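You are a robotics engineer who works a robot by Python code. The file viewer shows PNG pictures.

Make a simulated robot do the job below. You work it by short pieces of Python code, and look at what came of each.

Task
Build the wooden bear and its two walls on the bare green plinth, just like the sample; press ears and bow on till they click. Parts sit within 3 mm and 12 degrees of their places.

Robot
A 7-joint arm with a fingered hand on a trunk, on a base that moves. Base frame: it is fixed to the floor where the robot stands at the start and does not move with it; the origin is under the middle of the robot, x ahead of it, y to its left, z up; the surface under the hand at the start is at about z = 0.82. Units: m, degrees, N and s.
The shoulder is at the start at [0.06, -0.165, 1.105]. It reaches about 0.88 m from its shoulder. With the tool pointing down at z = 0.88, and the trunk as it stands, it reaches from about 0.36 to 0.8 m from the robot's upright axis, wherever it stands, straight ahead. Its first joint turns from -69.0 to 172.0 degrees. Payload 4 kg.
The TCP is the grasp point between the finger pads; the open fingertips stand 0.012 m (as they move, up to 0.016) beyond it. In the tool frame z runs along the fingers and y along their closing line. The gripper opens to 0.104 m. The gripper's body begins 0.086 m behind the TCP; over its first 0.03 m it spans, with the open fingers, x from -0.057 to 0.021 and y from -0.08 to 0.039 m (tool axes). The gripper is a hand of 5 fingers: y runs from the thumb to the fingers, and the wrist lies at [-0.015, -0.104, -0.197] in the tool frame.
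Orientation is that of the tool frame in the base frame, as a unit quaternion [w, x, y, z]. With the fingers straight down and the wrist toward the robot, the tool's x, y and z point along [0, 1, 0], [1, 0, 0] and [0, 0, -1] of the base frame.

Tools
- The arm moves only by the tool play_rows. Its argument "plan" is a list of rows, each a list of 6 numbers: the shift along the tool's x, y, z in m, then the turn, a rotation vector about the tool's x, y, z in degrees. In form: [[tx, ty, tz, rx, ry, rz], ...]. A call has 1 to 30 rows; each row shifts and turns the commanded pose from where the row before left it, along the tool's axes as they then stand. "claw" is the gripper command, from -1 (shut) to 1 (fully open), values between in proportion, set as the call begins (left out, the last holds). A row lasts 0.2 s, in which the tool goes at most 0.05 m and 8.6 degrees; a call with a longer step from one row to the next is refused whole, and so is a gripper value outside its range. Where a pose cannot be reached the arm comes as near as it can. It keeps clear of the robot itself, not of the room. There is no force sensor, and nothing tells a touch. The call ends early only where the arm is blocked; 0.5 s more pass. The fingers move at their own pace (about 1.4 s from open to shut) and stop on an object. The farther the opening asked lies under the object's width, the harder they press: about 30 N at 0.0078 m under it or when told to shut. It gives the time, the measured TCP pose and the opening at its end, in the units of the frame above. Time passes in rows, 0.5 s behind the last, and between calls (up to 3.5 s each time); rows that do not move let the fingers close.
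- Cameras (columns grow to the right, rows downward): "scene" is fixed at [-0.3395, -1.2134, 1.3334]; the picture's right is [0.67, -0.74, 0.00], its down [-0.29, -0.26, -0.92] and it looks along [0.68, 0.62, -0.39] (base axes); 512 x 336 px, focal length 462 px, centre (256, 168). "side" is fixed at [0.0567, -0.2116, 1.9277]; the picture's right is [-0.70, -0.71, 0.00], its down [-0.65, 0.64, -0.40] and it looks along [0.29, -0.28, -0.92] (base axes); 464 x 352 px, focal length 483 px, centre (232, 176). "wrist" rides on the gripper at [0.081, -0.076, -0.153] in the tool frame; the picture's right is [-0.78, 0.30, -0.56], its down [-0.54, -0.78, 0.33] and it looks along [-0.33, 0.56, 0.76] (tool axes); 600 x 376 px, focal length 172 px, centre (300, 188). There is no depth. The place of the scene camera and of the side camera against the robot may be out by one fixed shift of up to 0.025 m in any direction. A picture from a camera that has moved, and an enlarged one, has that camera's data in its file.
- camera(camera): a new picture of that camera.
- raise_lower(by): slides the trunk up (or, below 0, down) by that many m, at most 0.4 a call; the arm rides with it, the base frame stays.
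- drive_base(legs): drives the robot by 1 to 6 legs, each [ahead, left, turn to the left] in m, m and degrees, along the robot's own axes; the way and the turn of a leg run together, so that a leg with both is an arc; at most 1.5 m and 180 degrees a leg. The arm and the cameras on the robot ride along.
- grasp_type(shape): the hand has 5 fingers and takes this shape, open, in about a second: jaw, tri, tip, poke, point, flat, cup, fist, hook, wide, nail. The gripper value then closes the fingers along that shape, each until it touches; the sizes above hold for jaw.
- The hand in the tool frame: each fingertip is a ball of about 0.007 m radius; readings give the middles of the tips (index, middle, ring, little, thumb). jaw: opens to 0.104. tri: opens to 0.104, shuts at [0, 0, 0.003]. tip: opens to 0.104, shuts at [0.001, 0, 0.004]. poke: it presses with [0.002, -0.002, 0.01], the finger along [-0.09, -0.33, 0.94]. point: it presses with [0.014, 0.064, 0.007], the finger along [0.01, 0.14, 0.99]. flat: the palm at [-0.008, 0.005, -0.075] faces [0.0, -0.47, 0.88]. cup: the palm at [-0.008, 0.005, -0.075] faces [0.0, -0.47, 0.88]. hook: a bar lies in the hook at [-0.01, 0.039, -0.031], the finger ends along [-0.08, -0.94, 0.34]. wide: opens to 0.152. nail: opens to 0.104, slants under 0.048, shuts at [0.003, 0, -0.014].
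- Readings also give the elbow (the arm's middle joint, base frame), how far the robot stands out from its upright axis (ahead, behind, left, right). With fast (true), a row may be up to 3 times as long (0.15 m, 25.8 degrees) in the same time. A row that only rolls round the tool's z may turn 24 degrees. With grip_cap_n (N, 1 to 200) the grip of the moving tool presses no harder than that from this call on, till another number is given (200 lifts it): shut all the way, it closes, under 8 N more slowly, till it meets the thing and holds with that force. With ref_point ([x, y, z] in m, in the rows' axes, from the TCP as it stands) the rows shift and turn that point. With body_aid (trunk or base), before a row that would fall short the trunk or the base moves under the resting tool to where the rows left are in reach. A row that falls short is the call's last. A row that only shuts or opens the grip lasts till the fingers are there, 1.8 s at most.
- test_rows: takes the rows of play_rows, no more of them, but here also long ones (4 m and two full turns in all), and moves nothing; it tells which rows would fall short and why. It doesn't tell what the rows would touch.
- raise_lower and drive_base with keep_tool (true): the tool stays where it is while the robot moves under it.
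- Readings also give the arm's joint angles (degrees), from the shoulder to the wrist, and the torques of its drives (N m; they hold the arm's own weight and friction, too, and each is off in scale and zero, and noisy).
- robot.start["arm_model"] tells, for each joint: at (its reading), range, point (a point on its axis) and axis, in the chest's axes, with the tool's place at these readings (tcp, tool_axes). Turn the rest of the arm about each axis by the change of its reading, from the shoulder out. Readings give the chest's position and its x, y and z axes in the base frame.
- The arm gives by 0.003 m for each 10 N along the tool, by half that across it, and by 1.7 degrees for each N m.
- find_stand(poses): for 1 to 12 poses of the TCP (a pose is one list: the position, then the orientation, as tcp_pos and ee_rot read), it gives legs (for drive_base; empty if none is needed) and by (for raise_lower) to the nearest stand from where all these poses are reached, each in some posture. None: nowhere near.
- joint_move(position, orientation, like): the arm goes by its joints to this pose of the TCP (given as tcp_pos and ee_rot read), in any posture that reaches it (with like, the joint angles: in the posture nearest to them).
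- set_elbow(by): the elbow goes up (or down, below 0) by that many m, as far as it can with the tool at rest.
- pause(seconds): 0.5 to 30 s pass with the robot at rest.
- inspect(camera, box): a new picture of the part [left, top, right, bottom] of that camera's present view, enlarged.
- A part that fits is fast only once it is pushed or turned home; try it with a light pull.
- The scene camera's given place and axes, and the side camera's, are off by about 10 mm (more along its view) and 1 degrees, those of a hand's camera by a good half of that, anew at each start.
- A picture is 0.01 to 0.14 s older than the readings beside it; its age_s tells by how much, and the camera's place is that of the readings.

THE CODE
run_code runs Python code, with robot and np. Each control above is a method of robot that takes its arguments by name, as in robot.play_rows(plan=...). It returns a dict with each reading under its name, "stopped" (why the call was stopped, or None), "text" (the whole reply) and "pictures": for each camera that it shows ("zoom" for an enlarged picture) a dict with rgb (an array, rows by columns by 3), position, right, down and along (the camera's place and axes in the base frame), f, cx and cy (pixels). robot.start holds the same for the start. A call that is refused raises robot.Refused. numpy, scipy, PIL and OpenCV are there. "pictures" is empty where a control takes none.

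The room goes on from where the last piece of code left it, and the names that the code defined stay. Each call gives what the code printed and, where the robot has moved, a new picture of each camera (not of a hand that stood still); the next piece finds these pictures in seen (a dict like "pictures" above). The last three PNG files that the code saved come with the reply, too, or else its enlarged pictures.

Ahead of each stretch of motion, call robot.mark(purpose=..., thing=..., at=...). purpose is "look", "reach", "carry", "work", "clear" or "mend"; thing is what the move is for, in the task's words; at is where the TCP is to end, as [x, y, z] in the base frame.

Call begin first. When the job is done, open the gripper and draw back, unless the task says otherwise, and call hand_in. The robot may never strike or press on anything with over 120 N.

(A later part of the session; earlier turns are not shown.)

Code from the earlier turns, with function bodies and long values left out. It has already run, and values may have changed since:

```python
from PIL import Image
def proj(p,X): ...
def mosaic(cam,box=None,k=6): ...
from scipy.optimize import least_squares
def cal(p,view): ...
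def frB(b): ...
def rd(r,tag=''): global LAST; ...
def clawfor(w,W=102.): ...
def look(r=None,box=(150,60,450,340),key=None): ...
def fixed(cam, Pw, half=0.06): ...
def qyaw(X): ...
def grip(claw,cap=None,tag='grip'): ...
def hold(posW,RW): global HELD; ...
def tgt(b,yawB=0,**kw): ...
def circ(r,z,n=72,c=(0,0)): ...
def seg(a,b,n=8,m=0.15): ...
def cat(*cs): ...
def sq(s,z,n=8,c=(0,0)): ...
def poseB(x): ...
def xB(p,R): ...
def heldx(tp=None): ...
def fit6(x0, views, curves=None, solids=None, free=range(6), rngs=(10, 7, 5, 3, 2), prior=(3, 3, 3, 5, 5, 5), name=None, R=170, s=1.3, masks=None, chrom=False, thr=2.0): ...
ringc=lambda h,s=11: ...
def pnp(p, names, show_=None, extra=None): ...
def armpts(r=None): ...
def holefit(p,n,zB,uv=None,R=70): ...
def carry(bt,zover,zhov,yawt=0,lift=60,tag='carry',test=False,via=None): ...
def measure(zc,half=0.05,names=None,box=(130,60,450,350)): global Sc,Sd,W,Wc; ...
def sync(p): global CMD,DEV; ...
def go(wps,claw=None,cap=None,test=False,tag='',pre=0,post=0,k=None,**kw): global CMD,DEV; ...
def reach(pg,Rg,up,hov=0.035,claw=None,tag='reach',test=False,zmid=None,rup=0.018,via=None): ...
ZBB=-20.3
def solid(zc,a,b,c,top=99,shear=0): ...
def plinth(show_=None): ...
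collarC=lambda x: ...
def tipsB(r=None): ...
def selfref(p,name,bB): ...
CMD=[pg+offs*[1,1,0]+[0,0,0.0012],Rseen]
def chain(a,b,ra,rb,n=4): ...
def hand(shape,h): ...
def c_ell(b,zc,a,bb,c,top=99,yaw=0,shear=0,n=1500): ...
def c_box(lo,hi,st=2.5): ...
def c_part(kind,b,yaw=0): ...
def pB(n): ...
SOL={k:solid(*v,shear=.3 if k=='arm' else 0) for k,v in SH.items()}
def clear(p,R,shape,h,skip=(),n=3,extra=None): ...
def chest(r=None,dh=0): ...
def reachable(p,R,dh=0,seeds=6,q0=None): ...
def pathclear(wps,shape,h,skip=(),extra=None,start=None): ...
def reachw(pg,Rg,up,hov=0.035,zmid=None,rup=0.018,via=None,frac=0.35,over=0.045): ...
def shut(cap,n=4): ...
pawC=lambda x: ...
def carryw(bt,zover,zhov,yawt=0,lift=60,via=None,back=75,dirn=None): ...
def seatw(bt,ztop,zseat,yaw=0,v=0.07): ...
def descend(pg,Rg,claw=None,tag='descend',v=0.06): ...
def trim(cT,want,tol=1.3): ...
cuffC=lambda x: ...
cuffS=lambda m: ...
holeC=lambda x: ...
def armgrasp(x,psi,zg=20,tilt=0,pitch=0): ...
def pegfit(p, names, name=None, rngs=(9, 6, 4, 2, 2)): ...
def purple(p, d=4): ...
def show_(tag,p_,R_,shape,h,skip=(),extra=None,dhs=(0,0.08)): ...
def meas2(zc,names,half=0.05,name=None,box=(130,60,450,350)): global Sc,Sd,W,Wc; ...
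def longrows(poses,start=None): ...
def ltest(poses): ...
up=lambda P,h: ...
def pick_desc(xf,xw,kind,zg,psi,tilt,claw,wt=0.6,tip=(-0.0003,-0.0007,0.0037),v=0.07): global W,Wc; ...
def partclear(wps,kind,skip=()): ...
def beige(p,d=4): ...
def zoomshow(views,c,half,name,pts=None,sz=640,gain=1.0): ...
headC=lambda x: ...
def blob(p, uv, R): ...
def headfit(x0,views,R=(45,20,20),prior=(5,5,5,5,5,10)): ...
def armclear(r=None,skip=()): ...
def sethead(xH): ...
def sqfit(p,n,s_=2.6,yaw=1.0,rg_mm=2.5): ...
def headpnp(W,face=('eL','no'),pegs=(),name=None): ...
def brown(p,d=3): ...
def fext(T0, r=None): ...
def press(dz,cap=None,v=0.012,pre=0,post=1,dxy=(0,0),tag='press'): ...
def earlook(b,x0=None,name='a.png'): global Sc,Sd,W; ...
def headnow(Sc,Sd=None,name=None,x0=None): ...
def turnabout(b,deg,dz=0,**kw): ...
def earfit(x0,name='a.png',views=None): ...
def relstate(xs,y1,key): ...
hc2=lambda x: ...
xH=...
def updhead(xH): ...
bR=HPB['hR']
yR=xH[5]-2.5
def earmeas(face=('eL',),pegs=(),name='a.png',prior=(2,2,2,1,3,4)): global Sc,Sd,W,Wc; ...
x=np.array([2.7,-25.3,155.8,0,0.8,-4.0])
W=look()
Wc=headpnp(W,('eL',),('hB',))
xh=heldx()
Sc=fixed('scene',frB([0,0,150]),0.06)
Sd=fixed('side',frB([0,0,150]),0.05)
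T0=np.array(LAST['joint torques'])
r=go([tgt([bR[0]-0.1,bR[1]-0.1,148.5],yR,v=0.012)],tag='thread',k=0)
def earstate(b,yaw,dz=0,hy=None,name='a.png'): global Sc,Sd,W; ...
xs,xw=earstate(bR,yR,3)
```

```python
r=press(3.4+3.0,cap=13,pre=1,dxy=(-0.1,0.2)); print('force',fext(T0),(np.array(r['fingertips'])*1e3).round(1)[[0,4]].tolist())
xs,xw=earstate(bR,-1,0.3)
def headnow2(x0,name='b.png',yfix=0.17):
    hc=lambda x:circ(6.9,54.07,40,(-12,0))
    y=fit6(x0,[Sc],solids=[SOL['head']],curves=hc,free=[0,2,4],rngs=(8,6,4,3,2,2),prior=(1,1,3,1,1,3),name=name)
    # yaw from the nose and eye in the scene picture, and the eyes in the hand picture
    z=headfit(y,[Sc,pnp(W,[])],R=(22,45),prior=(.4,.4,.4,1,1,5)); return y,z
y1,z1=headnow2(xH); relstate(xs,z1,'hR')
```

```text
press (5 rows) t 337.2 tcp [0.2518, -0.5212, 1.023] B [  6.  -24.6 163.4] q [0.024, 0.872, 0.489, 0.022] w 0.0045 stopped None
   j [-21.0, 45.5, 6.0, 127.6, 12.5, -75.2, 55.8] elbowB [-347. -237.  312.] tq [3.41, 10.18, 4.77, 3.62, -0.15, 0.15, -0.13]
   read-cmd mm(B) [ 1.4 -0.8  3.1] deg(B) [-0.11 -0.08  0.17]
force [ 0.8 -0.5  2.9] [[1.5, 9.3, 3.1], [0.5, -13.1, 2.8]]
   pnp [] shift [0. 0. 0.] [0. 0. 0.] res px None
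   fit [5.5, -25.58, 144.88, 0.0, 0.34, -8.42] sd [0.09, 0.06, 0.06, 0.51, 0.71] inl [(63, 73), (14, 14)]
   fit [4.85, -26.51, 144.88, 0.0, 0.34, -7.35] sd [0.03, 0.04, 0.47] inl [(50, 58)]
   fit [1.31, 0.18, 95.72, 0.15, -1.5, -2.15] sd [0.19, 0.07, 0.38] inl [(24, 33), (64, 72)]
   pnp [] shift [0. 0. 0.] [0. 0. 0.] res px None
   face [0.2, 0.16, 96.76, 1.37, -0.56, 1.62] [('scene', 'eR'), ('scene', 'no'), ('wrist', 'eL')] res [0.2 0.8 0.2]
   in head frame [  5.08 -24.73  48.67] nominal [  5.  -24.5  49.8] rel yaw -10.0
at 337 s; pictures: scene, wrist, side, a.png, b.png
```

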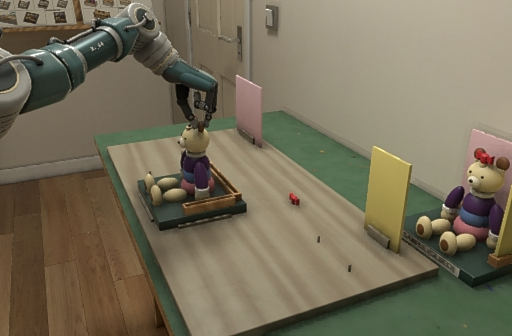

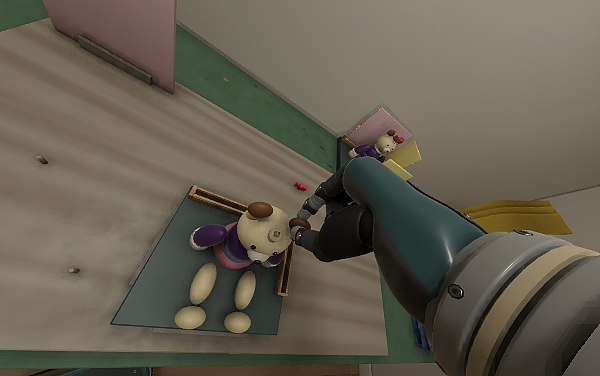

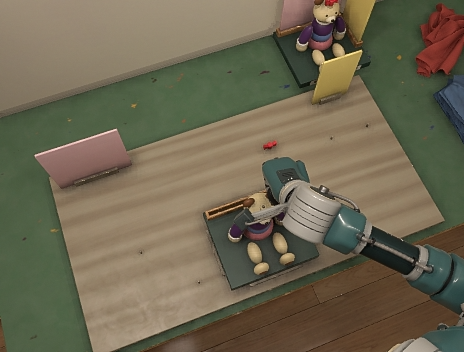

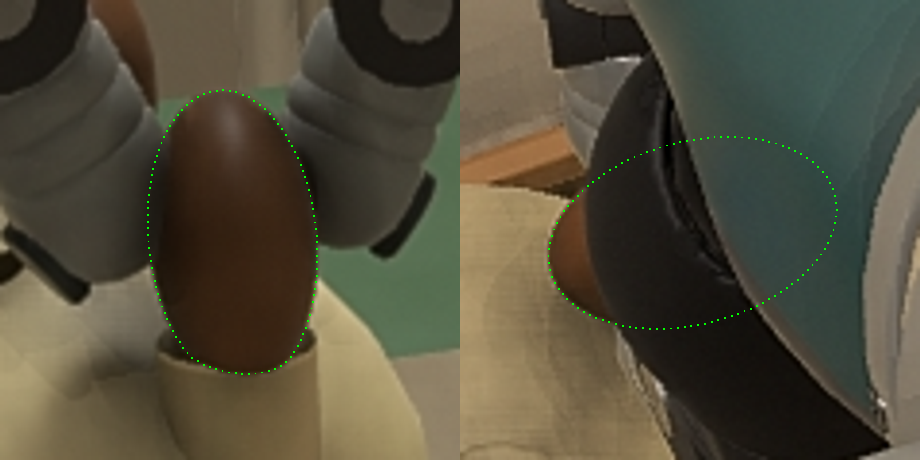

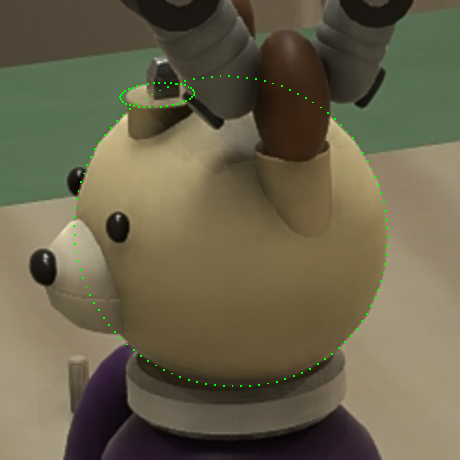

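```python
Wc=pnp(W,[])
xl_=fit6(np.r_[4.6,24.3,146,0,0,8.5],[Wc],solids=[SOL['ear']],free=[0,1,3,4,5],prior=(2,2,2,1,1,5),name='a.png')
xl2=fit6(np.r_[4.6,24.3,146,0,0,8.5],[Wc,Sd],solids=[SOL['ear']],free=[0,1,2,4,5],prior=(2,2,2,1,1,5),masks=[None,brown(Sd,4)],name='b.png')
hc3=lambda x:cat(circ(6.9,54.07,40,(-12,0)),sq(2.6,61.07,6,(-12,0)))
yh=fit6(z1,[Wc],solids=[SOL['head']],curves=hc3,prior=(1,1,1,2,2,4),name='c.png',rngs=(8,6,4,3,2,2))
yh2=headfit(yh,[Wc],R=(45,),prior=(1,1,.5,.7,.7,4))
```

```text
pnp [] shift [0. 0. 0.] [0. 0. 0.] res px None
   fit [4.51, 22.49, 146.0, -0.02, 1.83, 7.11] sd [0.04, 0.11, 0.6, 0.23, 0.27] inl [(85, 88)]
   fit [3.89, 23.04, 147.81, 0.0, 0.55, 7.6] sd [0.1, 0.09, 0.29, 0.3, 0.21] inl [(87, 89), (18, 39)]
   fit [-0.62, -0.87, 95.76, 1.17, 0.37, -0.61] sd [0.08, 0.1, 0.15, 0.17, 0.08, 0.4] inl [(42, 63), (53, 71)]
   face [-0.64, -0.93, 95.77, 1.18, 0.37, -0.13] [('wrist', 'eL')] res [0.]
at 337 s; pictures: a.png, b.png, c.png
```

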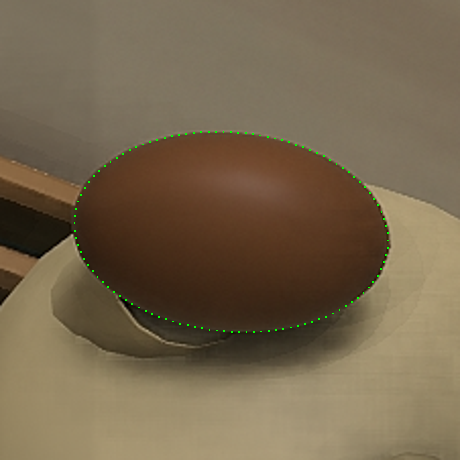

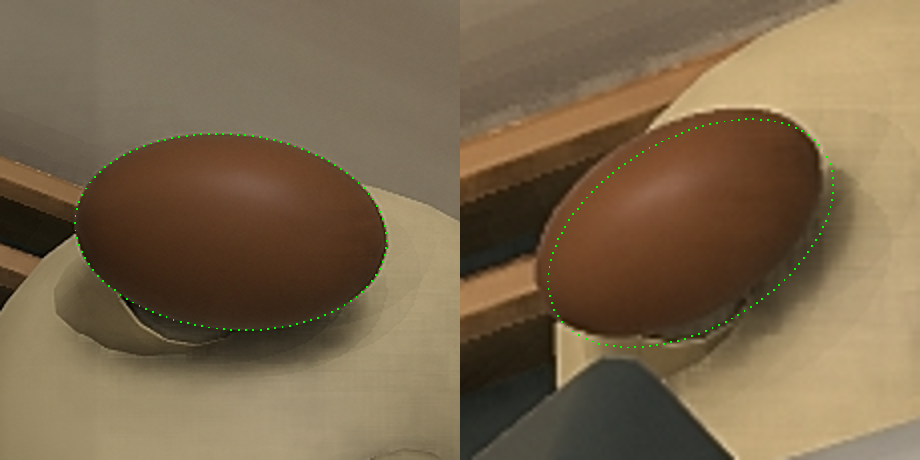

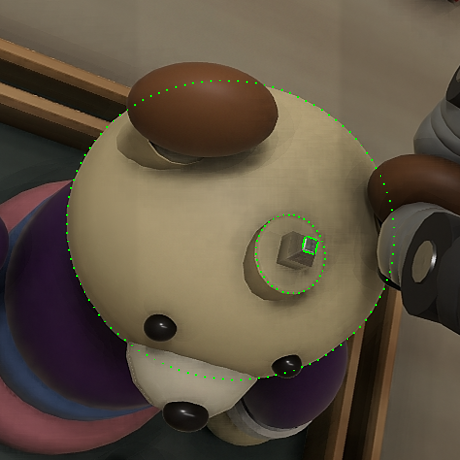

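```python
r=press(3.5,cap=25,pre=1,dxy=(-0.7,0.3)); print('force',fext(T0),(np.array(r['fingertips'])*1e3).round(1)[[0,4]].tolist())
xs,xw=earstate(bR,-5,-0.3)
def headW(x0):
    Wc=pnp(W,[]); return fit6(x0,[Wc],solids=[SOL['head']],curves=hc3,prior=(1,1,2,2,2,4),name='c.png',rngs=(10,8,6,4,3,2,2))
yh=headW(yh); y1,z1=headnow2(xH)
```

```text
press (4 rows) t 338.1 tcp [0.2513, -0.5215, 1.0214] B [  5.7 -25.1 161.8] q [0.026, 0.872, 0.489, 0.025] w 0.0036 stopped None
   j [-21.0, 45.2, 5.8, 127.6, 11.9, -75.0, 55.9] elbowB [-346. -234.  310.] tq [0.53, 7.95, 2.32, 2.66, 0.46, -0.24, -0.14]
   read-cmd mm(B) [ 1.8 -1.6  5. ] deg(B) [ 0.02 -0.47  0.17]
force [ 2.  -1.4  8.1] [[1.5, 9.3, 3.1], [-0.3, -11.6, 3.5]]
   pnp [] shift [0. 0. 0.] [0. 0. 0.] res px None
   fit [5.41, -25.4, 144.64, 0.0, 0.48, -7.42] sd [0.09, 0.07, 0.06, 0.51, 0.71] inl [(65, 72), (11, 11)]
   fit [5.62, -26.81, 144.64, 0.0, 0.48, -7.09] sd [0.04, 0.05, 0.52] inl [(53, 57)]
   pnp [] shift [0. 0. 0.] [0. 0. 0.] res px None
   fit [0.46, -1.23, 95.28, 1.33, 0.02, 0.09] sd [0.08, 0.1, 0.14, 0.15, 0.08, 0.37] inl [(43, 61), (55, 67)]
   fit [0.98, 0.18, 95.65, 0.15, -1.39, -2.15] sd [0.16, 0.07, 0.28] inl [(19, 31), (63, 72)]
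   pnp [] shift [0. 0. 0.] [0. 0. 0.] res px None
   face [0.3, -0.34, 96.62, 2.43, -0.48, 0.17] [('scene', 'eR'), ('scene', 'no'), ('wrist', 'eL')] res [0.3 0.7 0.3]
at 338 s; pictures: scene, wrist, side, a.png, c.png, b.png
```

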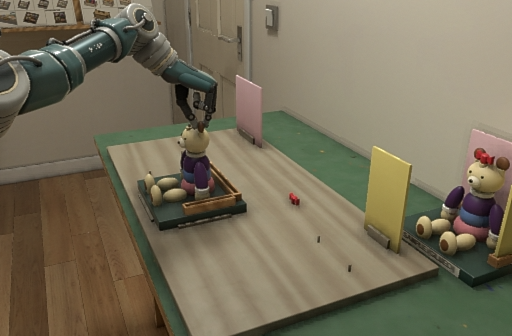

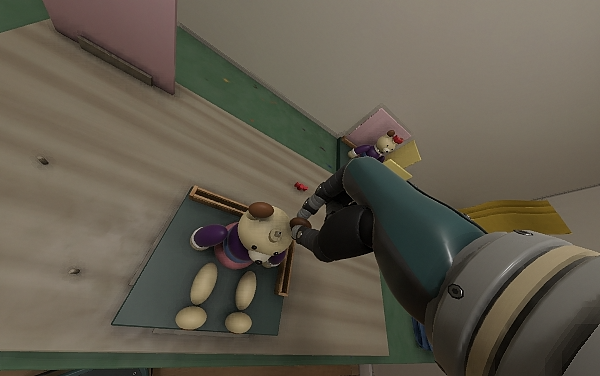

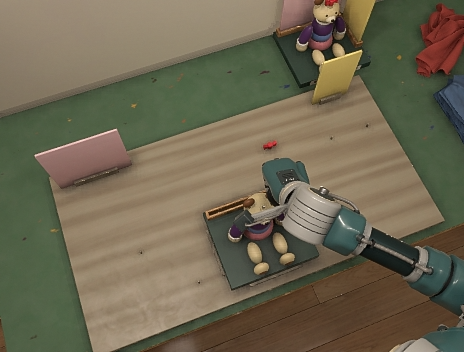

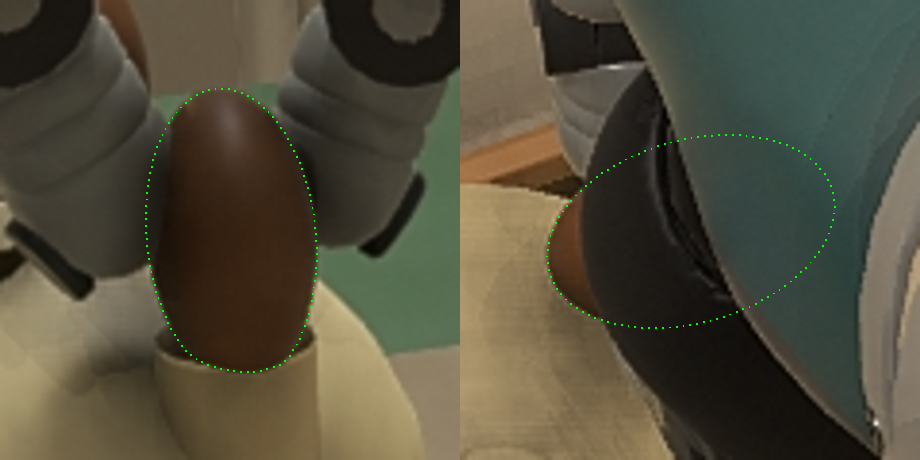

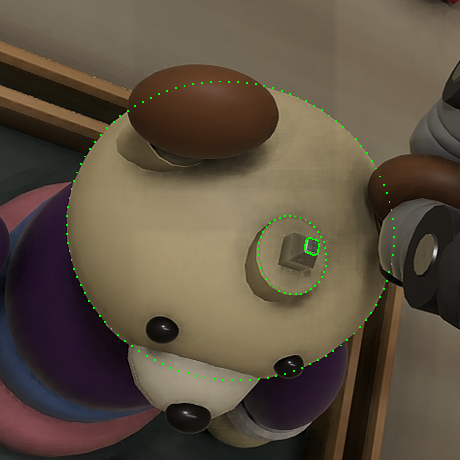

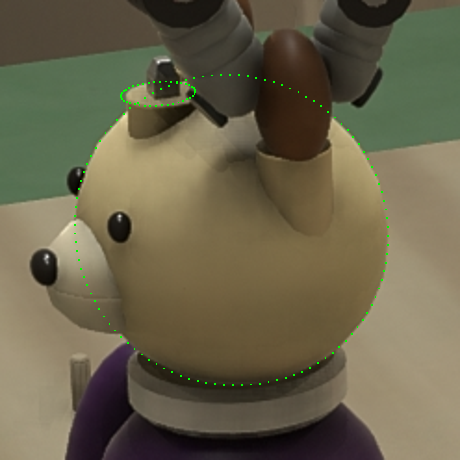

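```python
r=go([dict(p=frB([5.6,-24.0,166.0]),v=0.02)],tag='pull',k=0,post=1,cap=6,claw=-1); print('force',fext(T0),(np.array(r['fingertips'])*1e3).round(1)[[0,4]].tolist())
xs,xw=earstate(bR,-5,2.5)
yh=headW(np.r_[0,0,97.5,-1,0,0]); y1,z1=headnow2(np.r_[0.3,0.17,97.5,0,0,-1]); relstate(xw,yh,'hR')
```

```text
pull (4 rows) t 339.3 tcp [0.2518, -0.5209, 1.0248] B [  5.9 -24.3 165.2] q [0.024, 0.872, 0.488, 0.021] w 0.0045 stopped None
   j [-21.0, 46.5, 5.9, 128.1, 13.1, -75.8, 56.6] elbowB [-343. -242.  317.] tq [5.68, 11.32, 7.06, 4.38, -0.77, 0.57, -0.13]
   read-cmd mm(B) [ 0.3 -0.3 -0.8] deg(B) [-0.2  -0.01  0.06]
force [-1.   0.3 -1.4] [[1.5, 9.3, 3.1], [1.3, -13.9, 3.2]]
   pnp [] shift [0. 0. 0.] [0. 0. 0.] res px None
   fit [4.6, -25.02, 146.5, 0.0, -0.68, -8.24] sd [0.1, 0.06, 0.06, 0.56, 0.7] inl [(58, 72), (14, 14)]
   fit [4.4, -25.48, 146.5, 0.0, -0.68, -8.09] sd [0.04, 0.05, 0.55] inl [(49, 54)]
   pnp [] shift [0. 0. 0.] [0. 0. 0.] res px None
   fit [0.2, -1.18, 96.45, -0.16, -0.82, 0.82] sd [0.09, 0.13, 0.17, 0.19, 0.09, 0.47] inl [(46, 62), (54, 68)]
   fit [1.18, 0.17, 96.86, 0.0, -2.33, -1.0] sd [0.15, 0.08, 0.29] inl [(23, 37), (54, 69)]
   pnp [] shift [0. 0. 0.] [0. 0. 0.] res px None
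   face [0.53, 0.04, 97.41, 1.15, -1.45, 0.56] [('scene', 'eR'), ('scene', 'no'), ('wrist', 'eL')] res [0.1 0.5 0.1]
   in head frame [  4.56 -24.51  49.92] nominal [  5.  -24.5  49.8] rel yaw -8.9
at 339 s; pictures: scene, wrist, side, a.png, c.png, b.png
```

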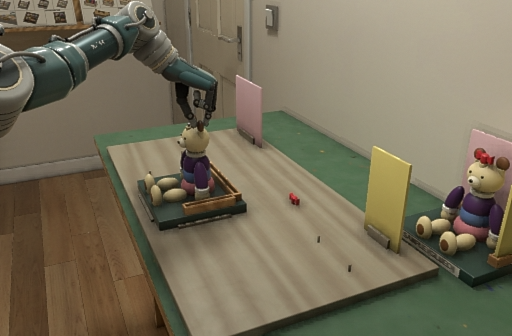

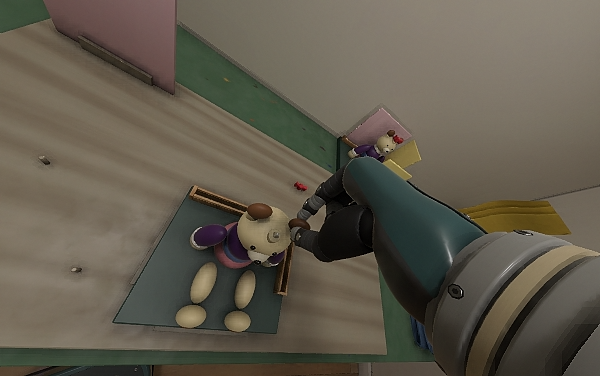

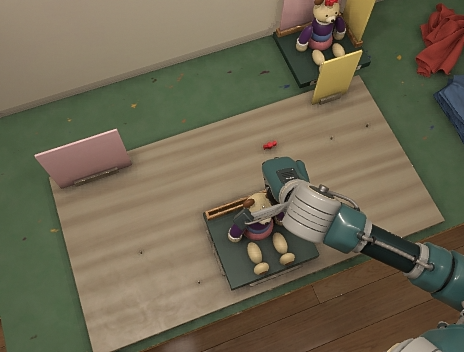

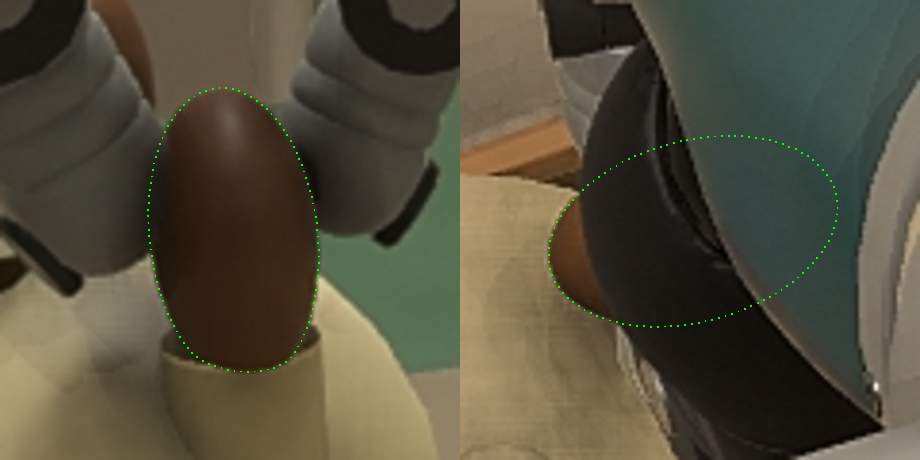

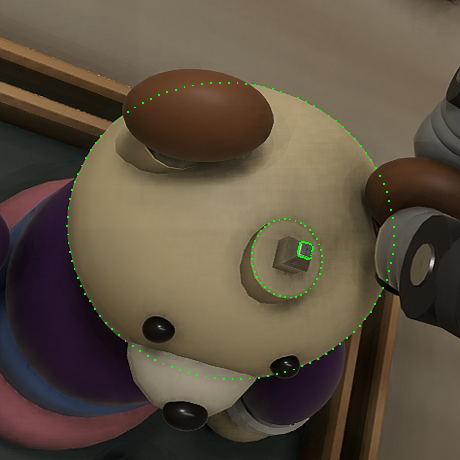

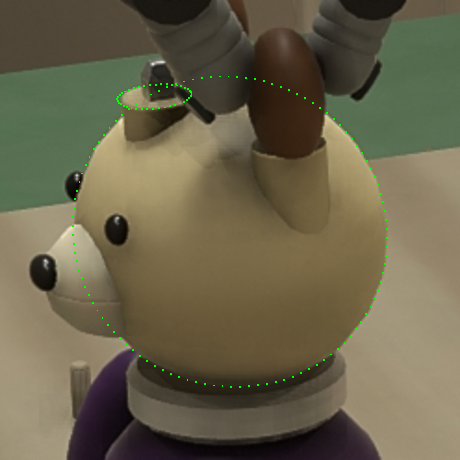

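```python
r=press(-2.0,dxy=(0.2,0.2),tag='pull',v=0.012); print('force',fext(T0),(np.array(r['fingertips'])*1e3).round(1)[[0,4]].tolist())
xs,xw=earstate(bR,-7,3)
yh=headW(np.r_[0,-0.5,98.5,-0.5,0,0]); y1,z1=headnow2(np.r_[0.3,0.17,98.5,0,0,0]); relstate(xw,yh,'hR')
```

```text
pull (2 rows) t 340.0 tcp [0.2514, -0.5208, 1.0283] B [  5.5 -24.4 168.7] q [0.024, 0.872, 0.488, 0.021] w 0.0038 stopped None
   j [-21.1, 46.6, 6.2, 128.5, 13.3, -76.2, 56.6] elbowB [-343. -240.  318.] tq [4.79, 11.88, 6.75, 4.58, -0.71, 0.44, -0.12]
   read-cmd mm(B) [-0.3 -0.6  0.7] deg(B) [-0.2  -0.01  0.06]
force [ 0.1  0.5 -1.8] [[0.8, 9.3, 5.3], [0.5, -14.4, 3.9]]
   pnp [] shift [0. 0. 0.] [0. 0. 0.] res px None
   fit [4.25, -25.21, 149.23, 0.0, -0.99, -8.1] sd [0.09, 0.06, 0.06, 0.54, 0.66] inl [(60, 74), (14, 14)]
   fit [4.42, -25.4, 149.23, 0.0, -0.99, -8.15] sd [0.04, 0.04, 0.48] inl [(51, 56)]
   pnp [] shift [0. 0. 0.] [0. 0. 0.] res px None
   fit [0.92, -0.89, 99.03, 0.26, -1.37, 0.08] sd [0.09, 0.13, 0.17, 0.19, 0.08, 0.47] inl [(44, 59), (55, 66)]
   fit [1.04, 0.17, 99.64, 0.0, -2.34, 0.0] sd [0.15, 0.08, 0.27] inl [(24, 39), (54, 64)]
   pnp [] shift [0. 0. 0.] [0. 0. 0.] res px None
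   face [0.67, -0.1, 99.98, 1.33, -1.6, -0.44] [('scene', 'eR'), ('scene', 'no'), ('wrist', 'eL')] res [0.2 0.6 0.2]
   in head frame [  4.66 -24.28  50.21] nominal [  5.  -24.5  49.8] rel yaw -8.2
at 340 s; pictures: scene, wrist, side, a.png, c.png, b.png
```

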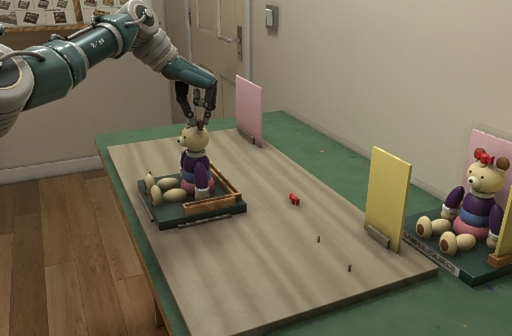

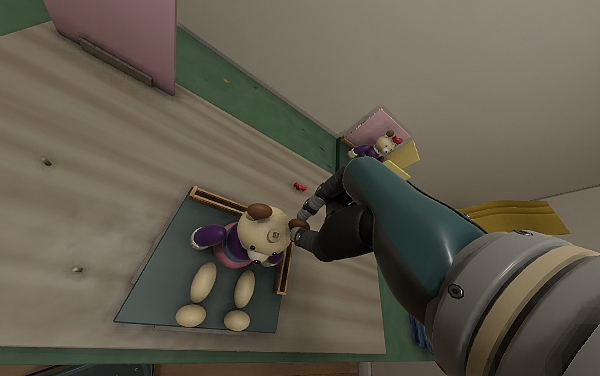

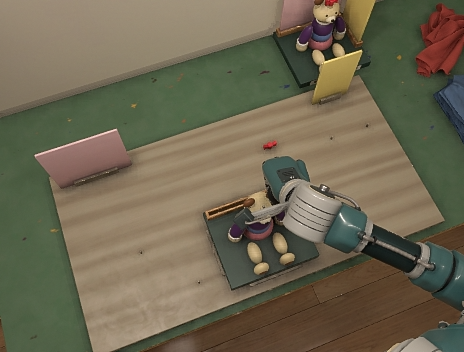

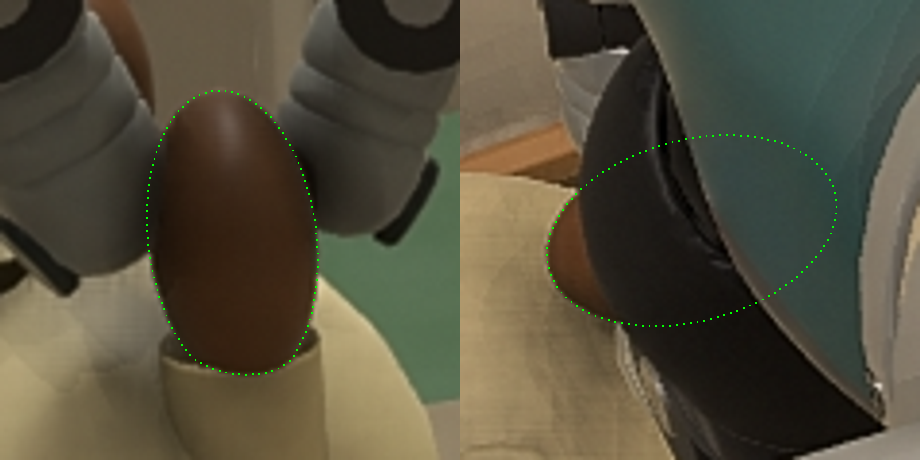

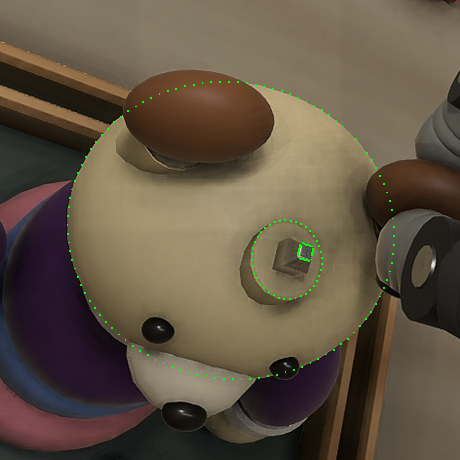

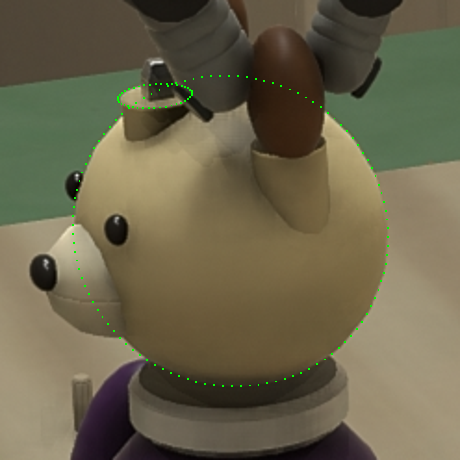

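```python
import inspect as _i
robot.mark(purpose='work',thing='ear',at=(CMD[0]+[0,0,-0.0039]).tolist())
T0=np.array(LAST['joint torques'])
r=press(3.9,dxy=(0.4,0.2)); print(fext(T0))
W=look(); Sc=fixed('scene',frB([0,0,140]),0.06); Sd=fixed('side',frB([0,0,150]),0.05)
y,z=headnow2(xH)
zoomshow([Sc,Sd],frB([0,0,140]),0.055,'a.png')
```

```text
press (3 rows) t 340.8 tcp [0.2527, -0.5206, 1.0225] B [  6.6 -23.7 162.9] q [0.024, 0.872, 0.488, 0.021] w 0.0035 stopped None
   j [-20.7, 46.3, 5.6, 127.8, 12.9, -75.7, 56.6] elbowB [-341. -242.  315.] tq [4.99, 10.52, 5.93, 4.27, -0.61, 0.33, -0.18]
   read-cmd mm(B) [ 0.4 -0.1 -1.2] deg(B) [-0.2  -0.01  0.06]
[ 0.2 -0.1  1.5]
   fit [1.24, 0.18, 95.79, 0.15, -1.55, -2.15] sd [0.15, 0.06, 0.26] inl [(21, 36), (64, 70)]
   pnp [] shift [0. 0. 0.] [0. 0. 0.] res px None
   face [0.6, 0.44, 96.08, 0.53, -0.72, 0.9] [('scene', 'eR'), ('scene', 'no'), ('wrist', 'eL')] res [0.4 0.7 0.1]
at 341 s; pictures: scene, wrist, side, b.png, a.png
```

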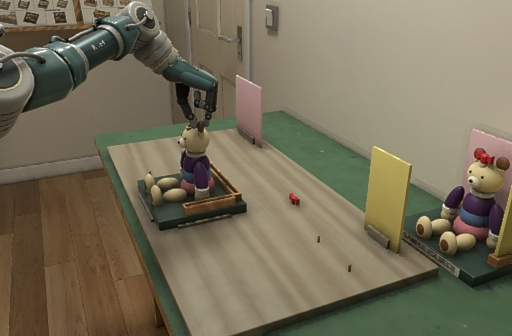

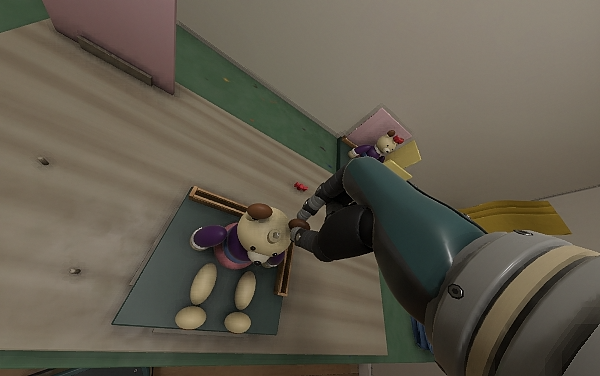

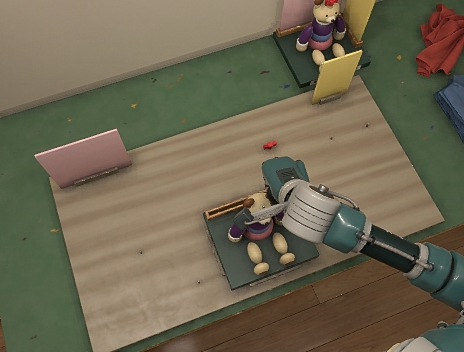

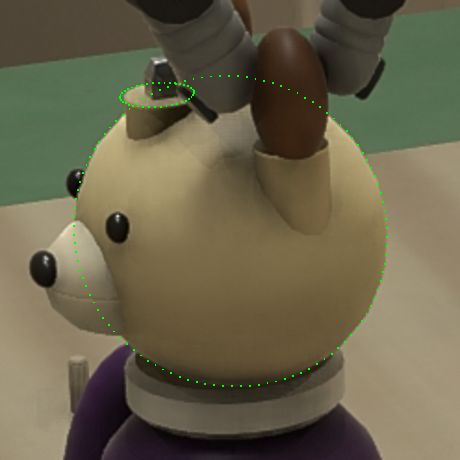

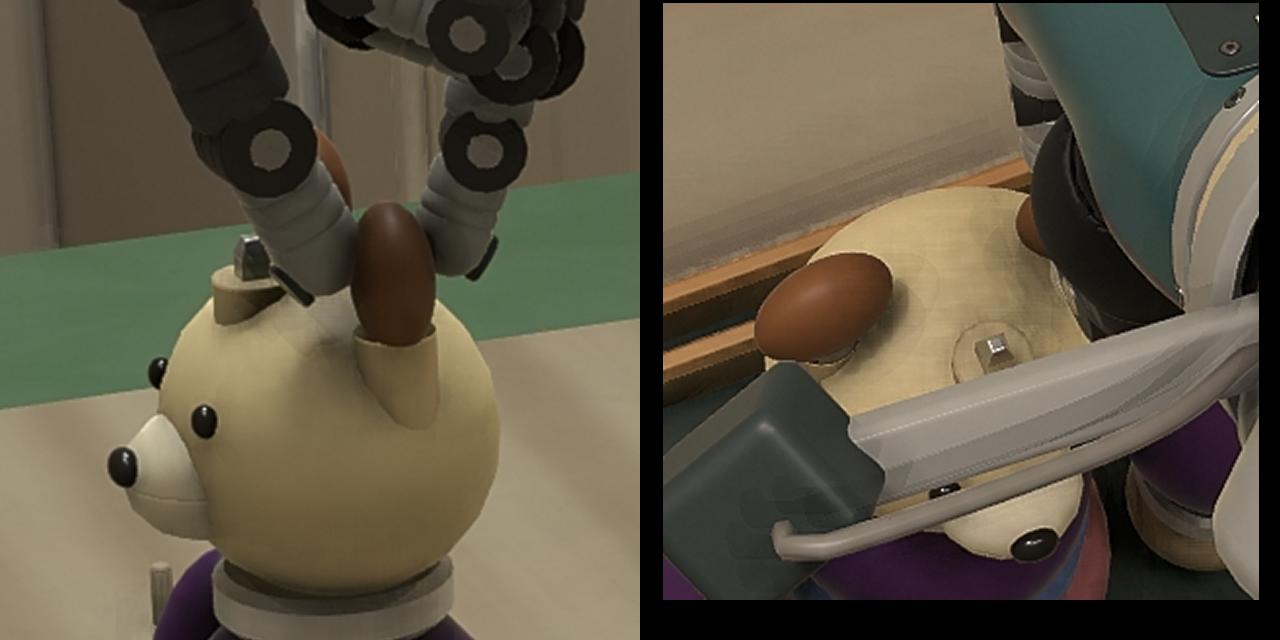

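```python
robot.mark(purpose='clear',thing='ear',at=(CMD[0]+[0,0,0.04]).tolist())
r=grip(clawfor(30))
Sb=fixed('scene',frB([184,-112,ZBB+9]),0.04); Sb2=fixed('side',frB([184,-112,ZBB+9]),0.04)
W=look(box=(230,110,440,280)); Wc=pnp(W,[])
zoomshow([Sb,Sb2,Wc],frB([184,-112,ZBB+9]),0.03,'a.png',sz=560)
# sample
Ss=cal(mosaic('scene',[455,130,512,200]),'scene'); Ss2=cal(mosaic('side',[300,0,360,45]),'side')
im1=Image.fromarray(Ss['rgb']).resize((Ss['rgb'].shape[1]*2,Ss['rgb'].shape[0]*2),Image.BICUBIC); im2=Image.fromarray(Ss2['rgb']).resize((720,540),Image.BICUBIC)
o=Image.new('RGB',(im1.width+im2.width,max(im1.height,im2.height))); o.paste(im1,(0,0)); o.paste(im2,(im1.width,0)); o.save('b.png')
```

```text
grip t 342.5 tcp [0.2526, -0.5205, 1.0223] B [  6.5 -23.6 162.7] q [0.024, 0.872, 0.488, 0.021] w 0.0296 stopped None
   j [-20.7, 46.3, 5.6, 127.8, 12.9, -75.7, 56.6] elbowB [-341. -242.  315.] tq [4.51, 10.77, 6.42, 4.66, -0.58, 0.48, -0.1]
   read-cmd mm(B) [ 0.3 -0.  -1.4] deg(B) [-0.2  -0.01  0.06]
   tips [[-0.6, 23.3, 4.0], [-7.5, -5.2, -48.3], [-24.7, -7.5, -57.5], [-36.1, -7.6, -61.6], [-0.1, -23.5, 2.0]]
   pnp [] shift [0. 0. 0.] [0. 0. 0.] res px None
at 342 s; pictures: scene, wrist, side, a.png, b.png
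```

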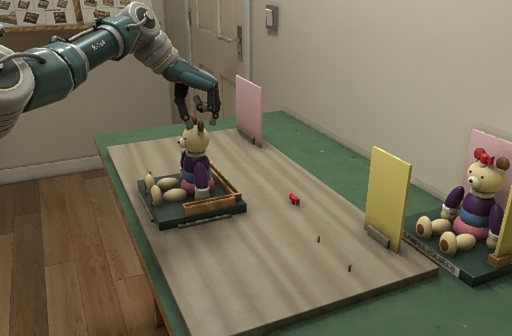

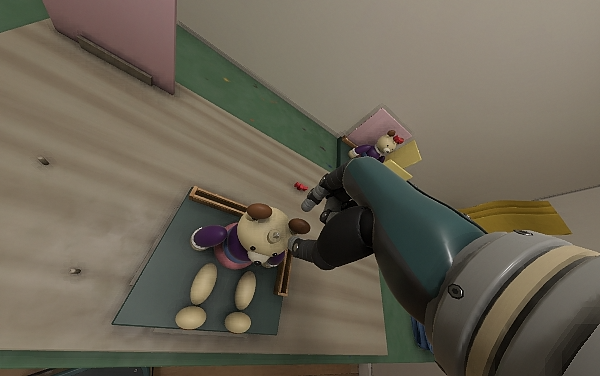

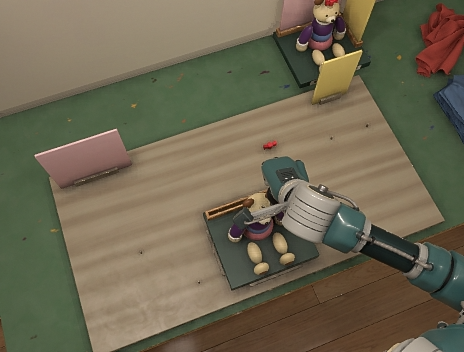

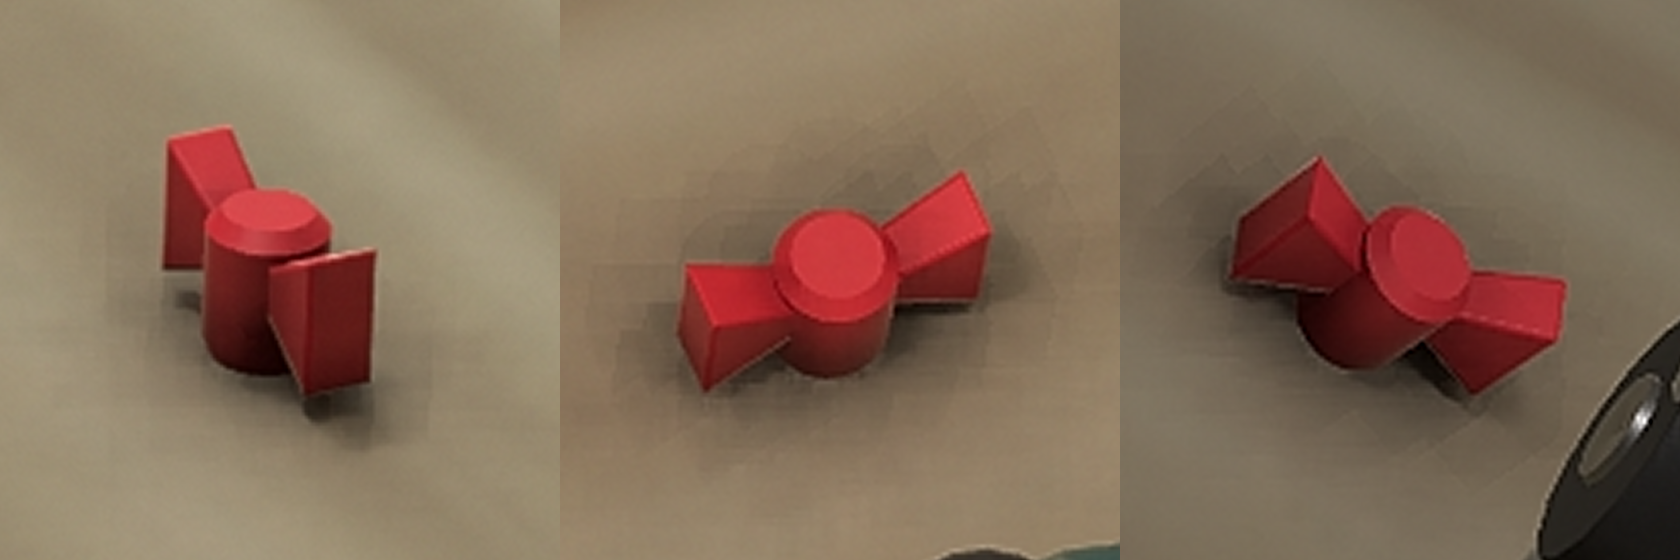

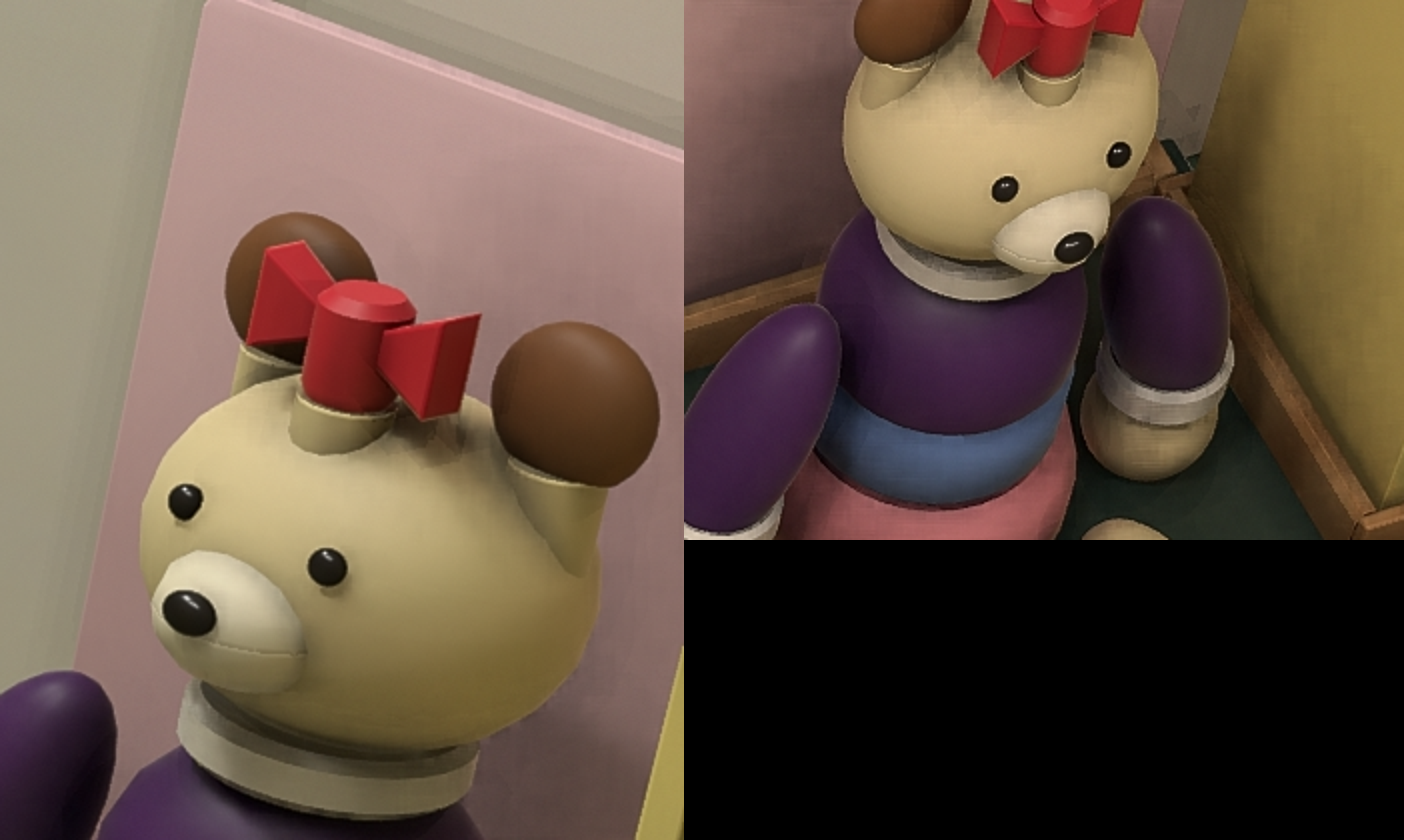

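```python
def unz(p,c,half,sz,q):
    uv=proj(p,c); h=half*p['f']/((c-p['position'])@p['along']); return uv-h+np.array(q)*2*h/sz
c0=frB([184,-112,ZBB+9])
ob=[(Sb,0,{(-1,1,1):(168,138),(1,1,1):(231,126),(-1,1,0):(164,268),(-1,-1,1):(312,259),(1,-1,1):(375,249),(-1,-1,0):(307,394),(1,-1,0):(370,380),'k':(268,210)}),
    (Sb2,560,{(1,1,1):(686,265),(-1,1,1):(716,327),(-1,1,0):(707,391),(1,-1,1):(961,171),(-1,-1,1):(990,233),(-1,-1,0):(977,299),'k':(837,256)}),
    (Wc,1120,{(1,1,1):(1320,157),(-1,1,1):(1308,215),(-1,1,0):(1231,277),(1,1,0):(1240,218),(1,-1,1):(1565,283),(-1,-1,1):(1559,337),(-1,-1,0):(1475,396),'k':(1425,252)})]
def res(y):
    bx,by,yaw,wx,wy,z0,z1,zk=y[:8]; t,Rp=poseB([bx,by,ZBB,0,0,yaw]); r=[]
    for j,(p,off,o) in enumerate(ob):
        for k,q in o.items():
            X=np.array([0,0,zk]) if k=='k' else np.array([k[0]*wx,k[1]*wy,z1 if k[2] else z0])
            r.append(proj(p,t+Rp@X*1e-3)+y[8+2*j:10+2*j]-unz(p,c0,0.03,560,(q[0]-off,q[1])))
    return np.r_[np.concatenate(r),y[8:]*0.5]
s=least_squares(res,np.r_[184,-112,0,4,19,4,18,17,np.zeros(6)]); print(s.x.round(2),np.abs(s.fun).max())
```

```text
[ 1.8300e+02 -1.1063e+02 -4.0000e-02  3.8200e+00  1.5860e+01  3.2600e+00
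  1.8910e+01  1.6840e+01  4.8000e-01 -3.6000e-01 -6.0000e-02 -1.4000e-01
 -2.6000e-01  8.3000e-01] 0.9706162182930029
at 342 s; pictures: none, as the robot has not moved
```

```python
def bowtop(x,rk=4.9,zk=16.84):
    cs=[circ(rk,zk,36)]
    for sy in(1,-1):
        cs+=[seg((-3.82,sy*15.86,18.9),(3.82,sy*15.86,18.9),6),seg((-3.82,sy*15.86,18.9),(-3.82,sy*15.86,3.26),10)]
        for sx in(1,-1): cs.append(seg((sx*3.82,sy*15.86,18.9),(sx*2.9,sy*8,15.0),6))
    return cat(*cs)
def cyl(r,z0,z1):
    def f(m):
        h=m[:,:2]/np.maximum(np.linalg.norm(m[:,:2],axis=1,keepdims=True),1e-9)*r
        return np.c_[h,np.where(m[:,2]>0,z1,z0)]*1e-3
    return f
xBow=np.array([183.0,-110.63,ZBB,0,0,0])
x=fit6(xBow,[Sb,Sb2,Wc],curves=bowtop,free=[0,1,5],rngs=(4,3,2,2),name='a.png')
x2=fit6(np.r_[xBow,4.9,16.84],[Sb,Sb2,Wc],curves=lambda x:circ(x[6],x[7],48),free=[0,1,6,7],rngs=(4,3,2,2),name='b.png')
x3=fit6(np.r_[xBow,6.5,15.2],[Sb,Sb2,Wc],curves=lambda x:circ(x[6],x[7],48),free=[0,1,6,7],rngs=(4,3,2,2),name='c.png')
```

```text
   fit [182.98, -110.66, -20.3, 0.0, 0.0, -0.8] sd [0.04, 0.05, 0.17] inl [(79, 91), (76, 92), (67, 90)]
   fit [183.06, -110.67, -20.3, 0.0, 0.0, 0.0, 5.01, 16.98] sd [0.06, 0.04, 0.03, 0.05] inl [(47, 48), (48, 48), (32, 47)]
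   fit [182.89, -110.72, -20.3, 0.0, 0.0, 0.0, 6.75, 15.0] sd [0.07, 0.06, 0.04, 0.07] inl [(31, 38), (44, 47), (41, 47)]
at 342 s; pictures: a.png, b.png, c.png
```

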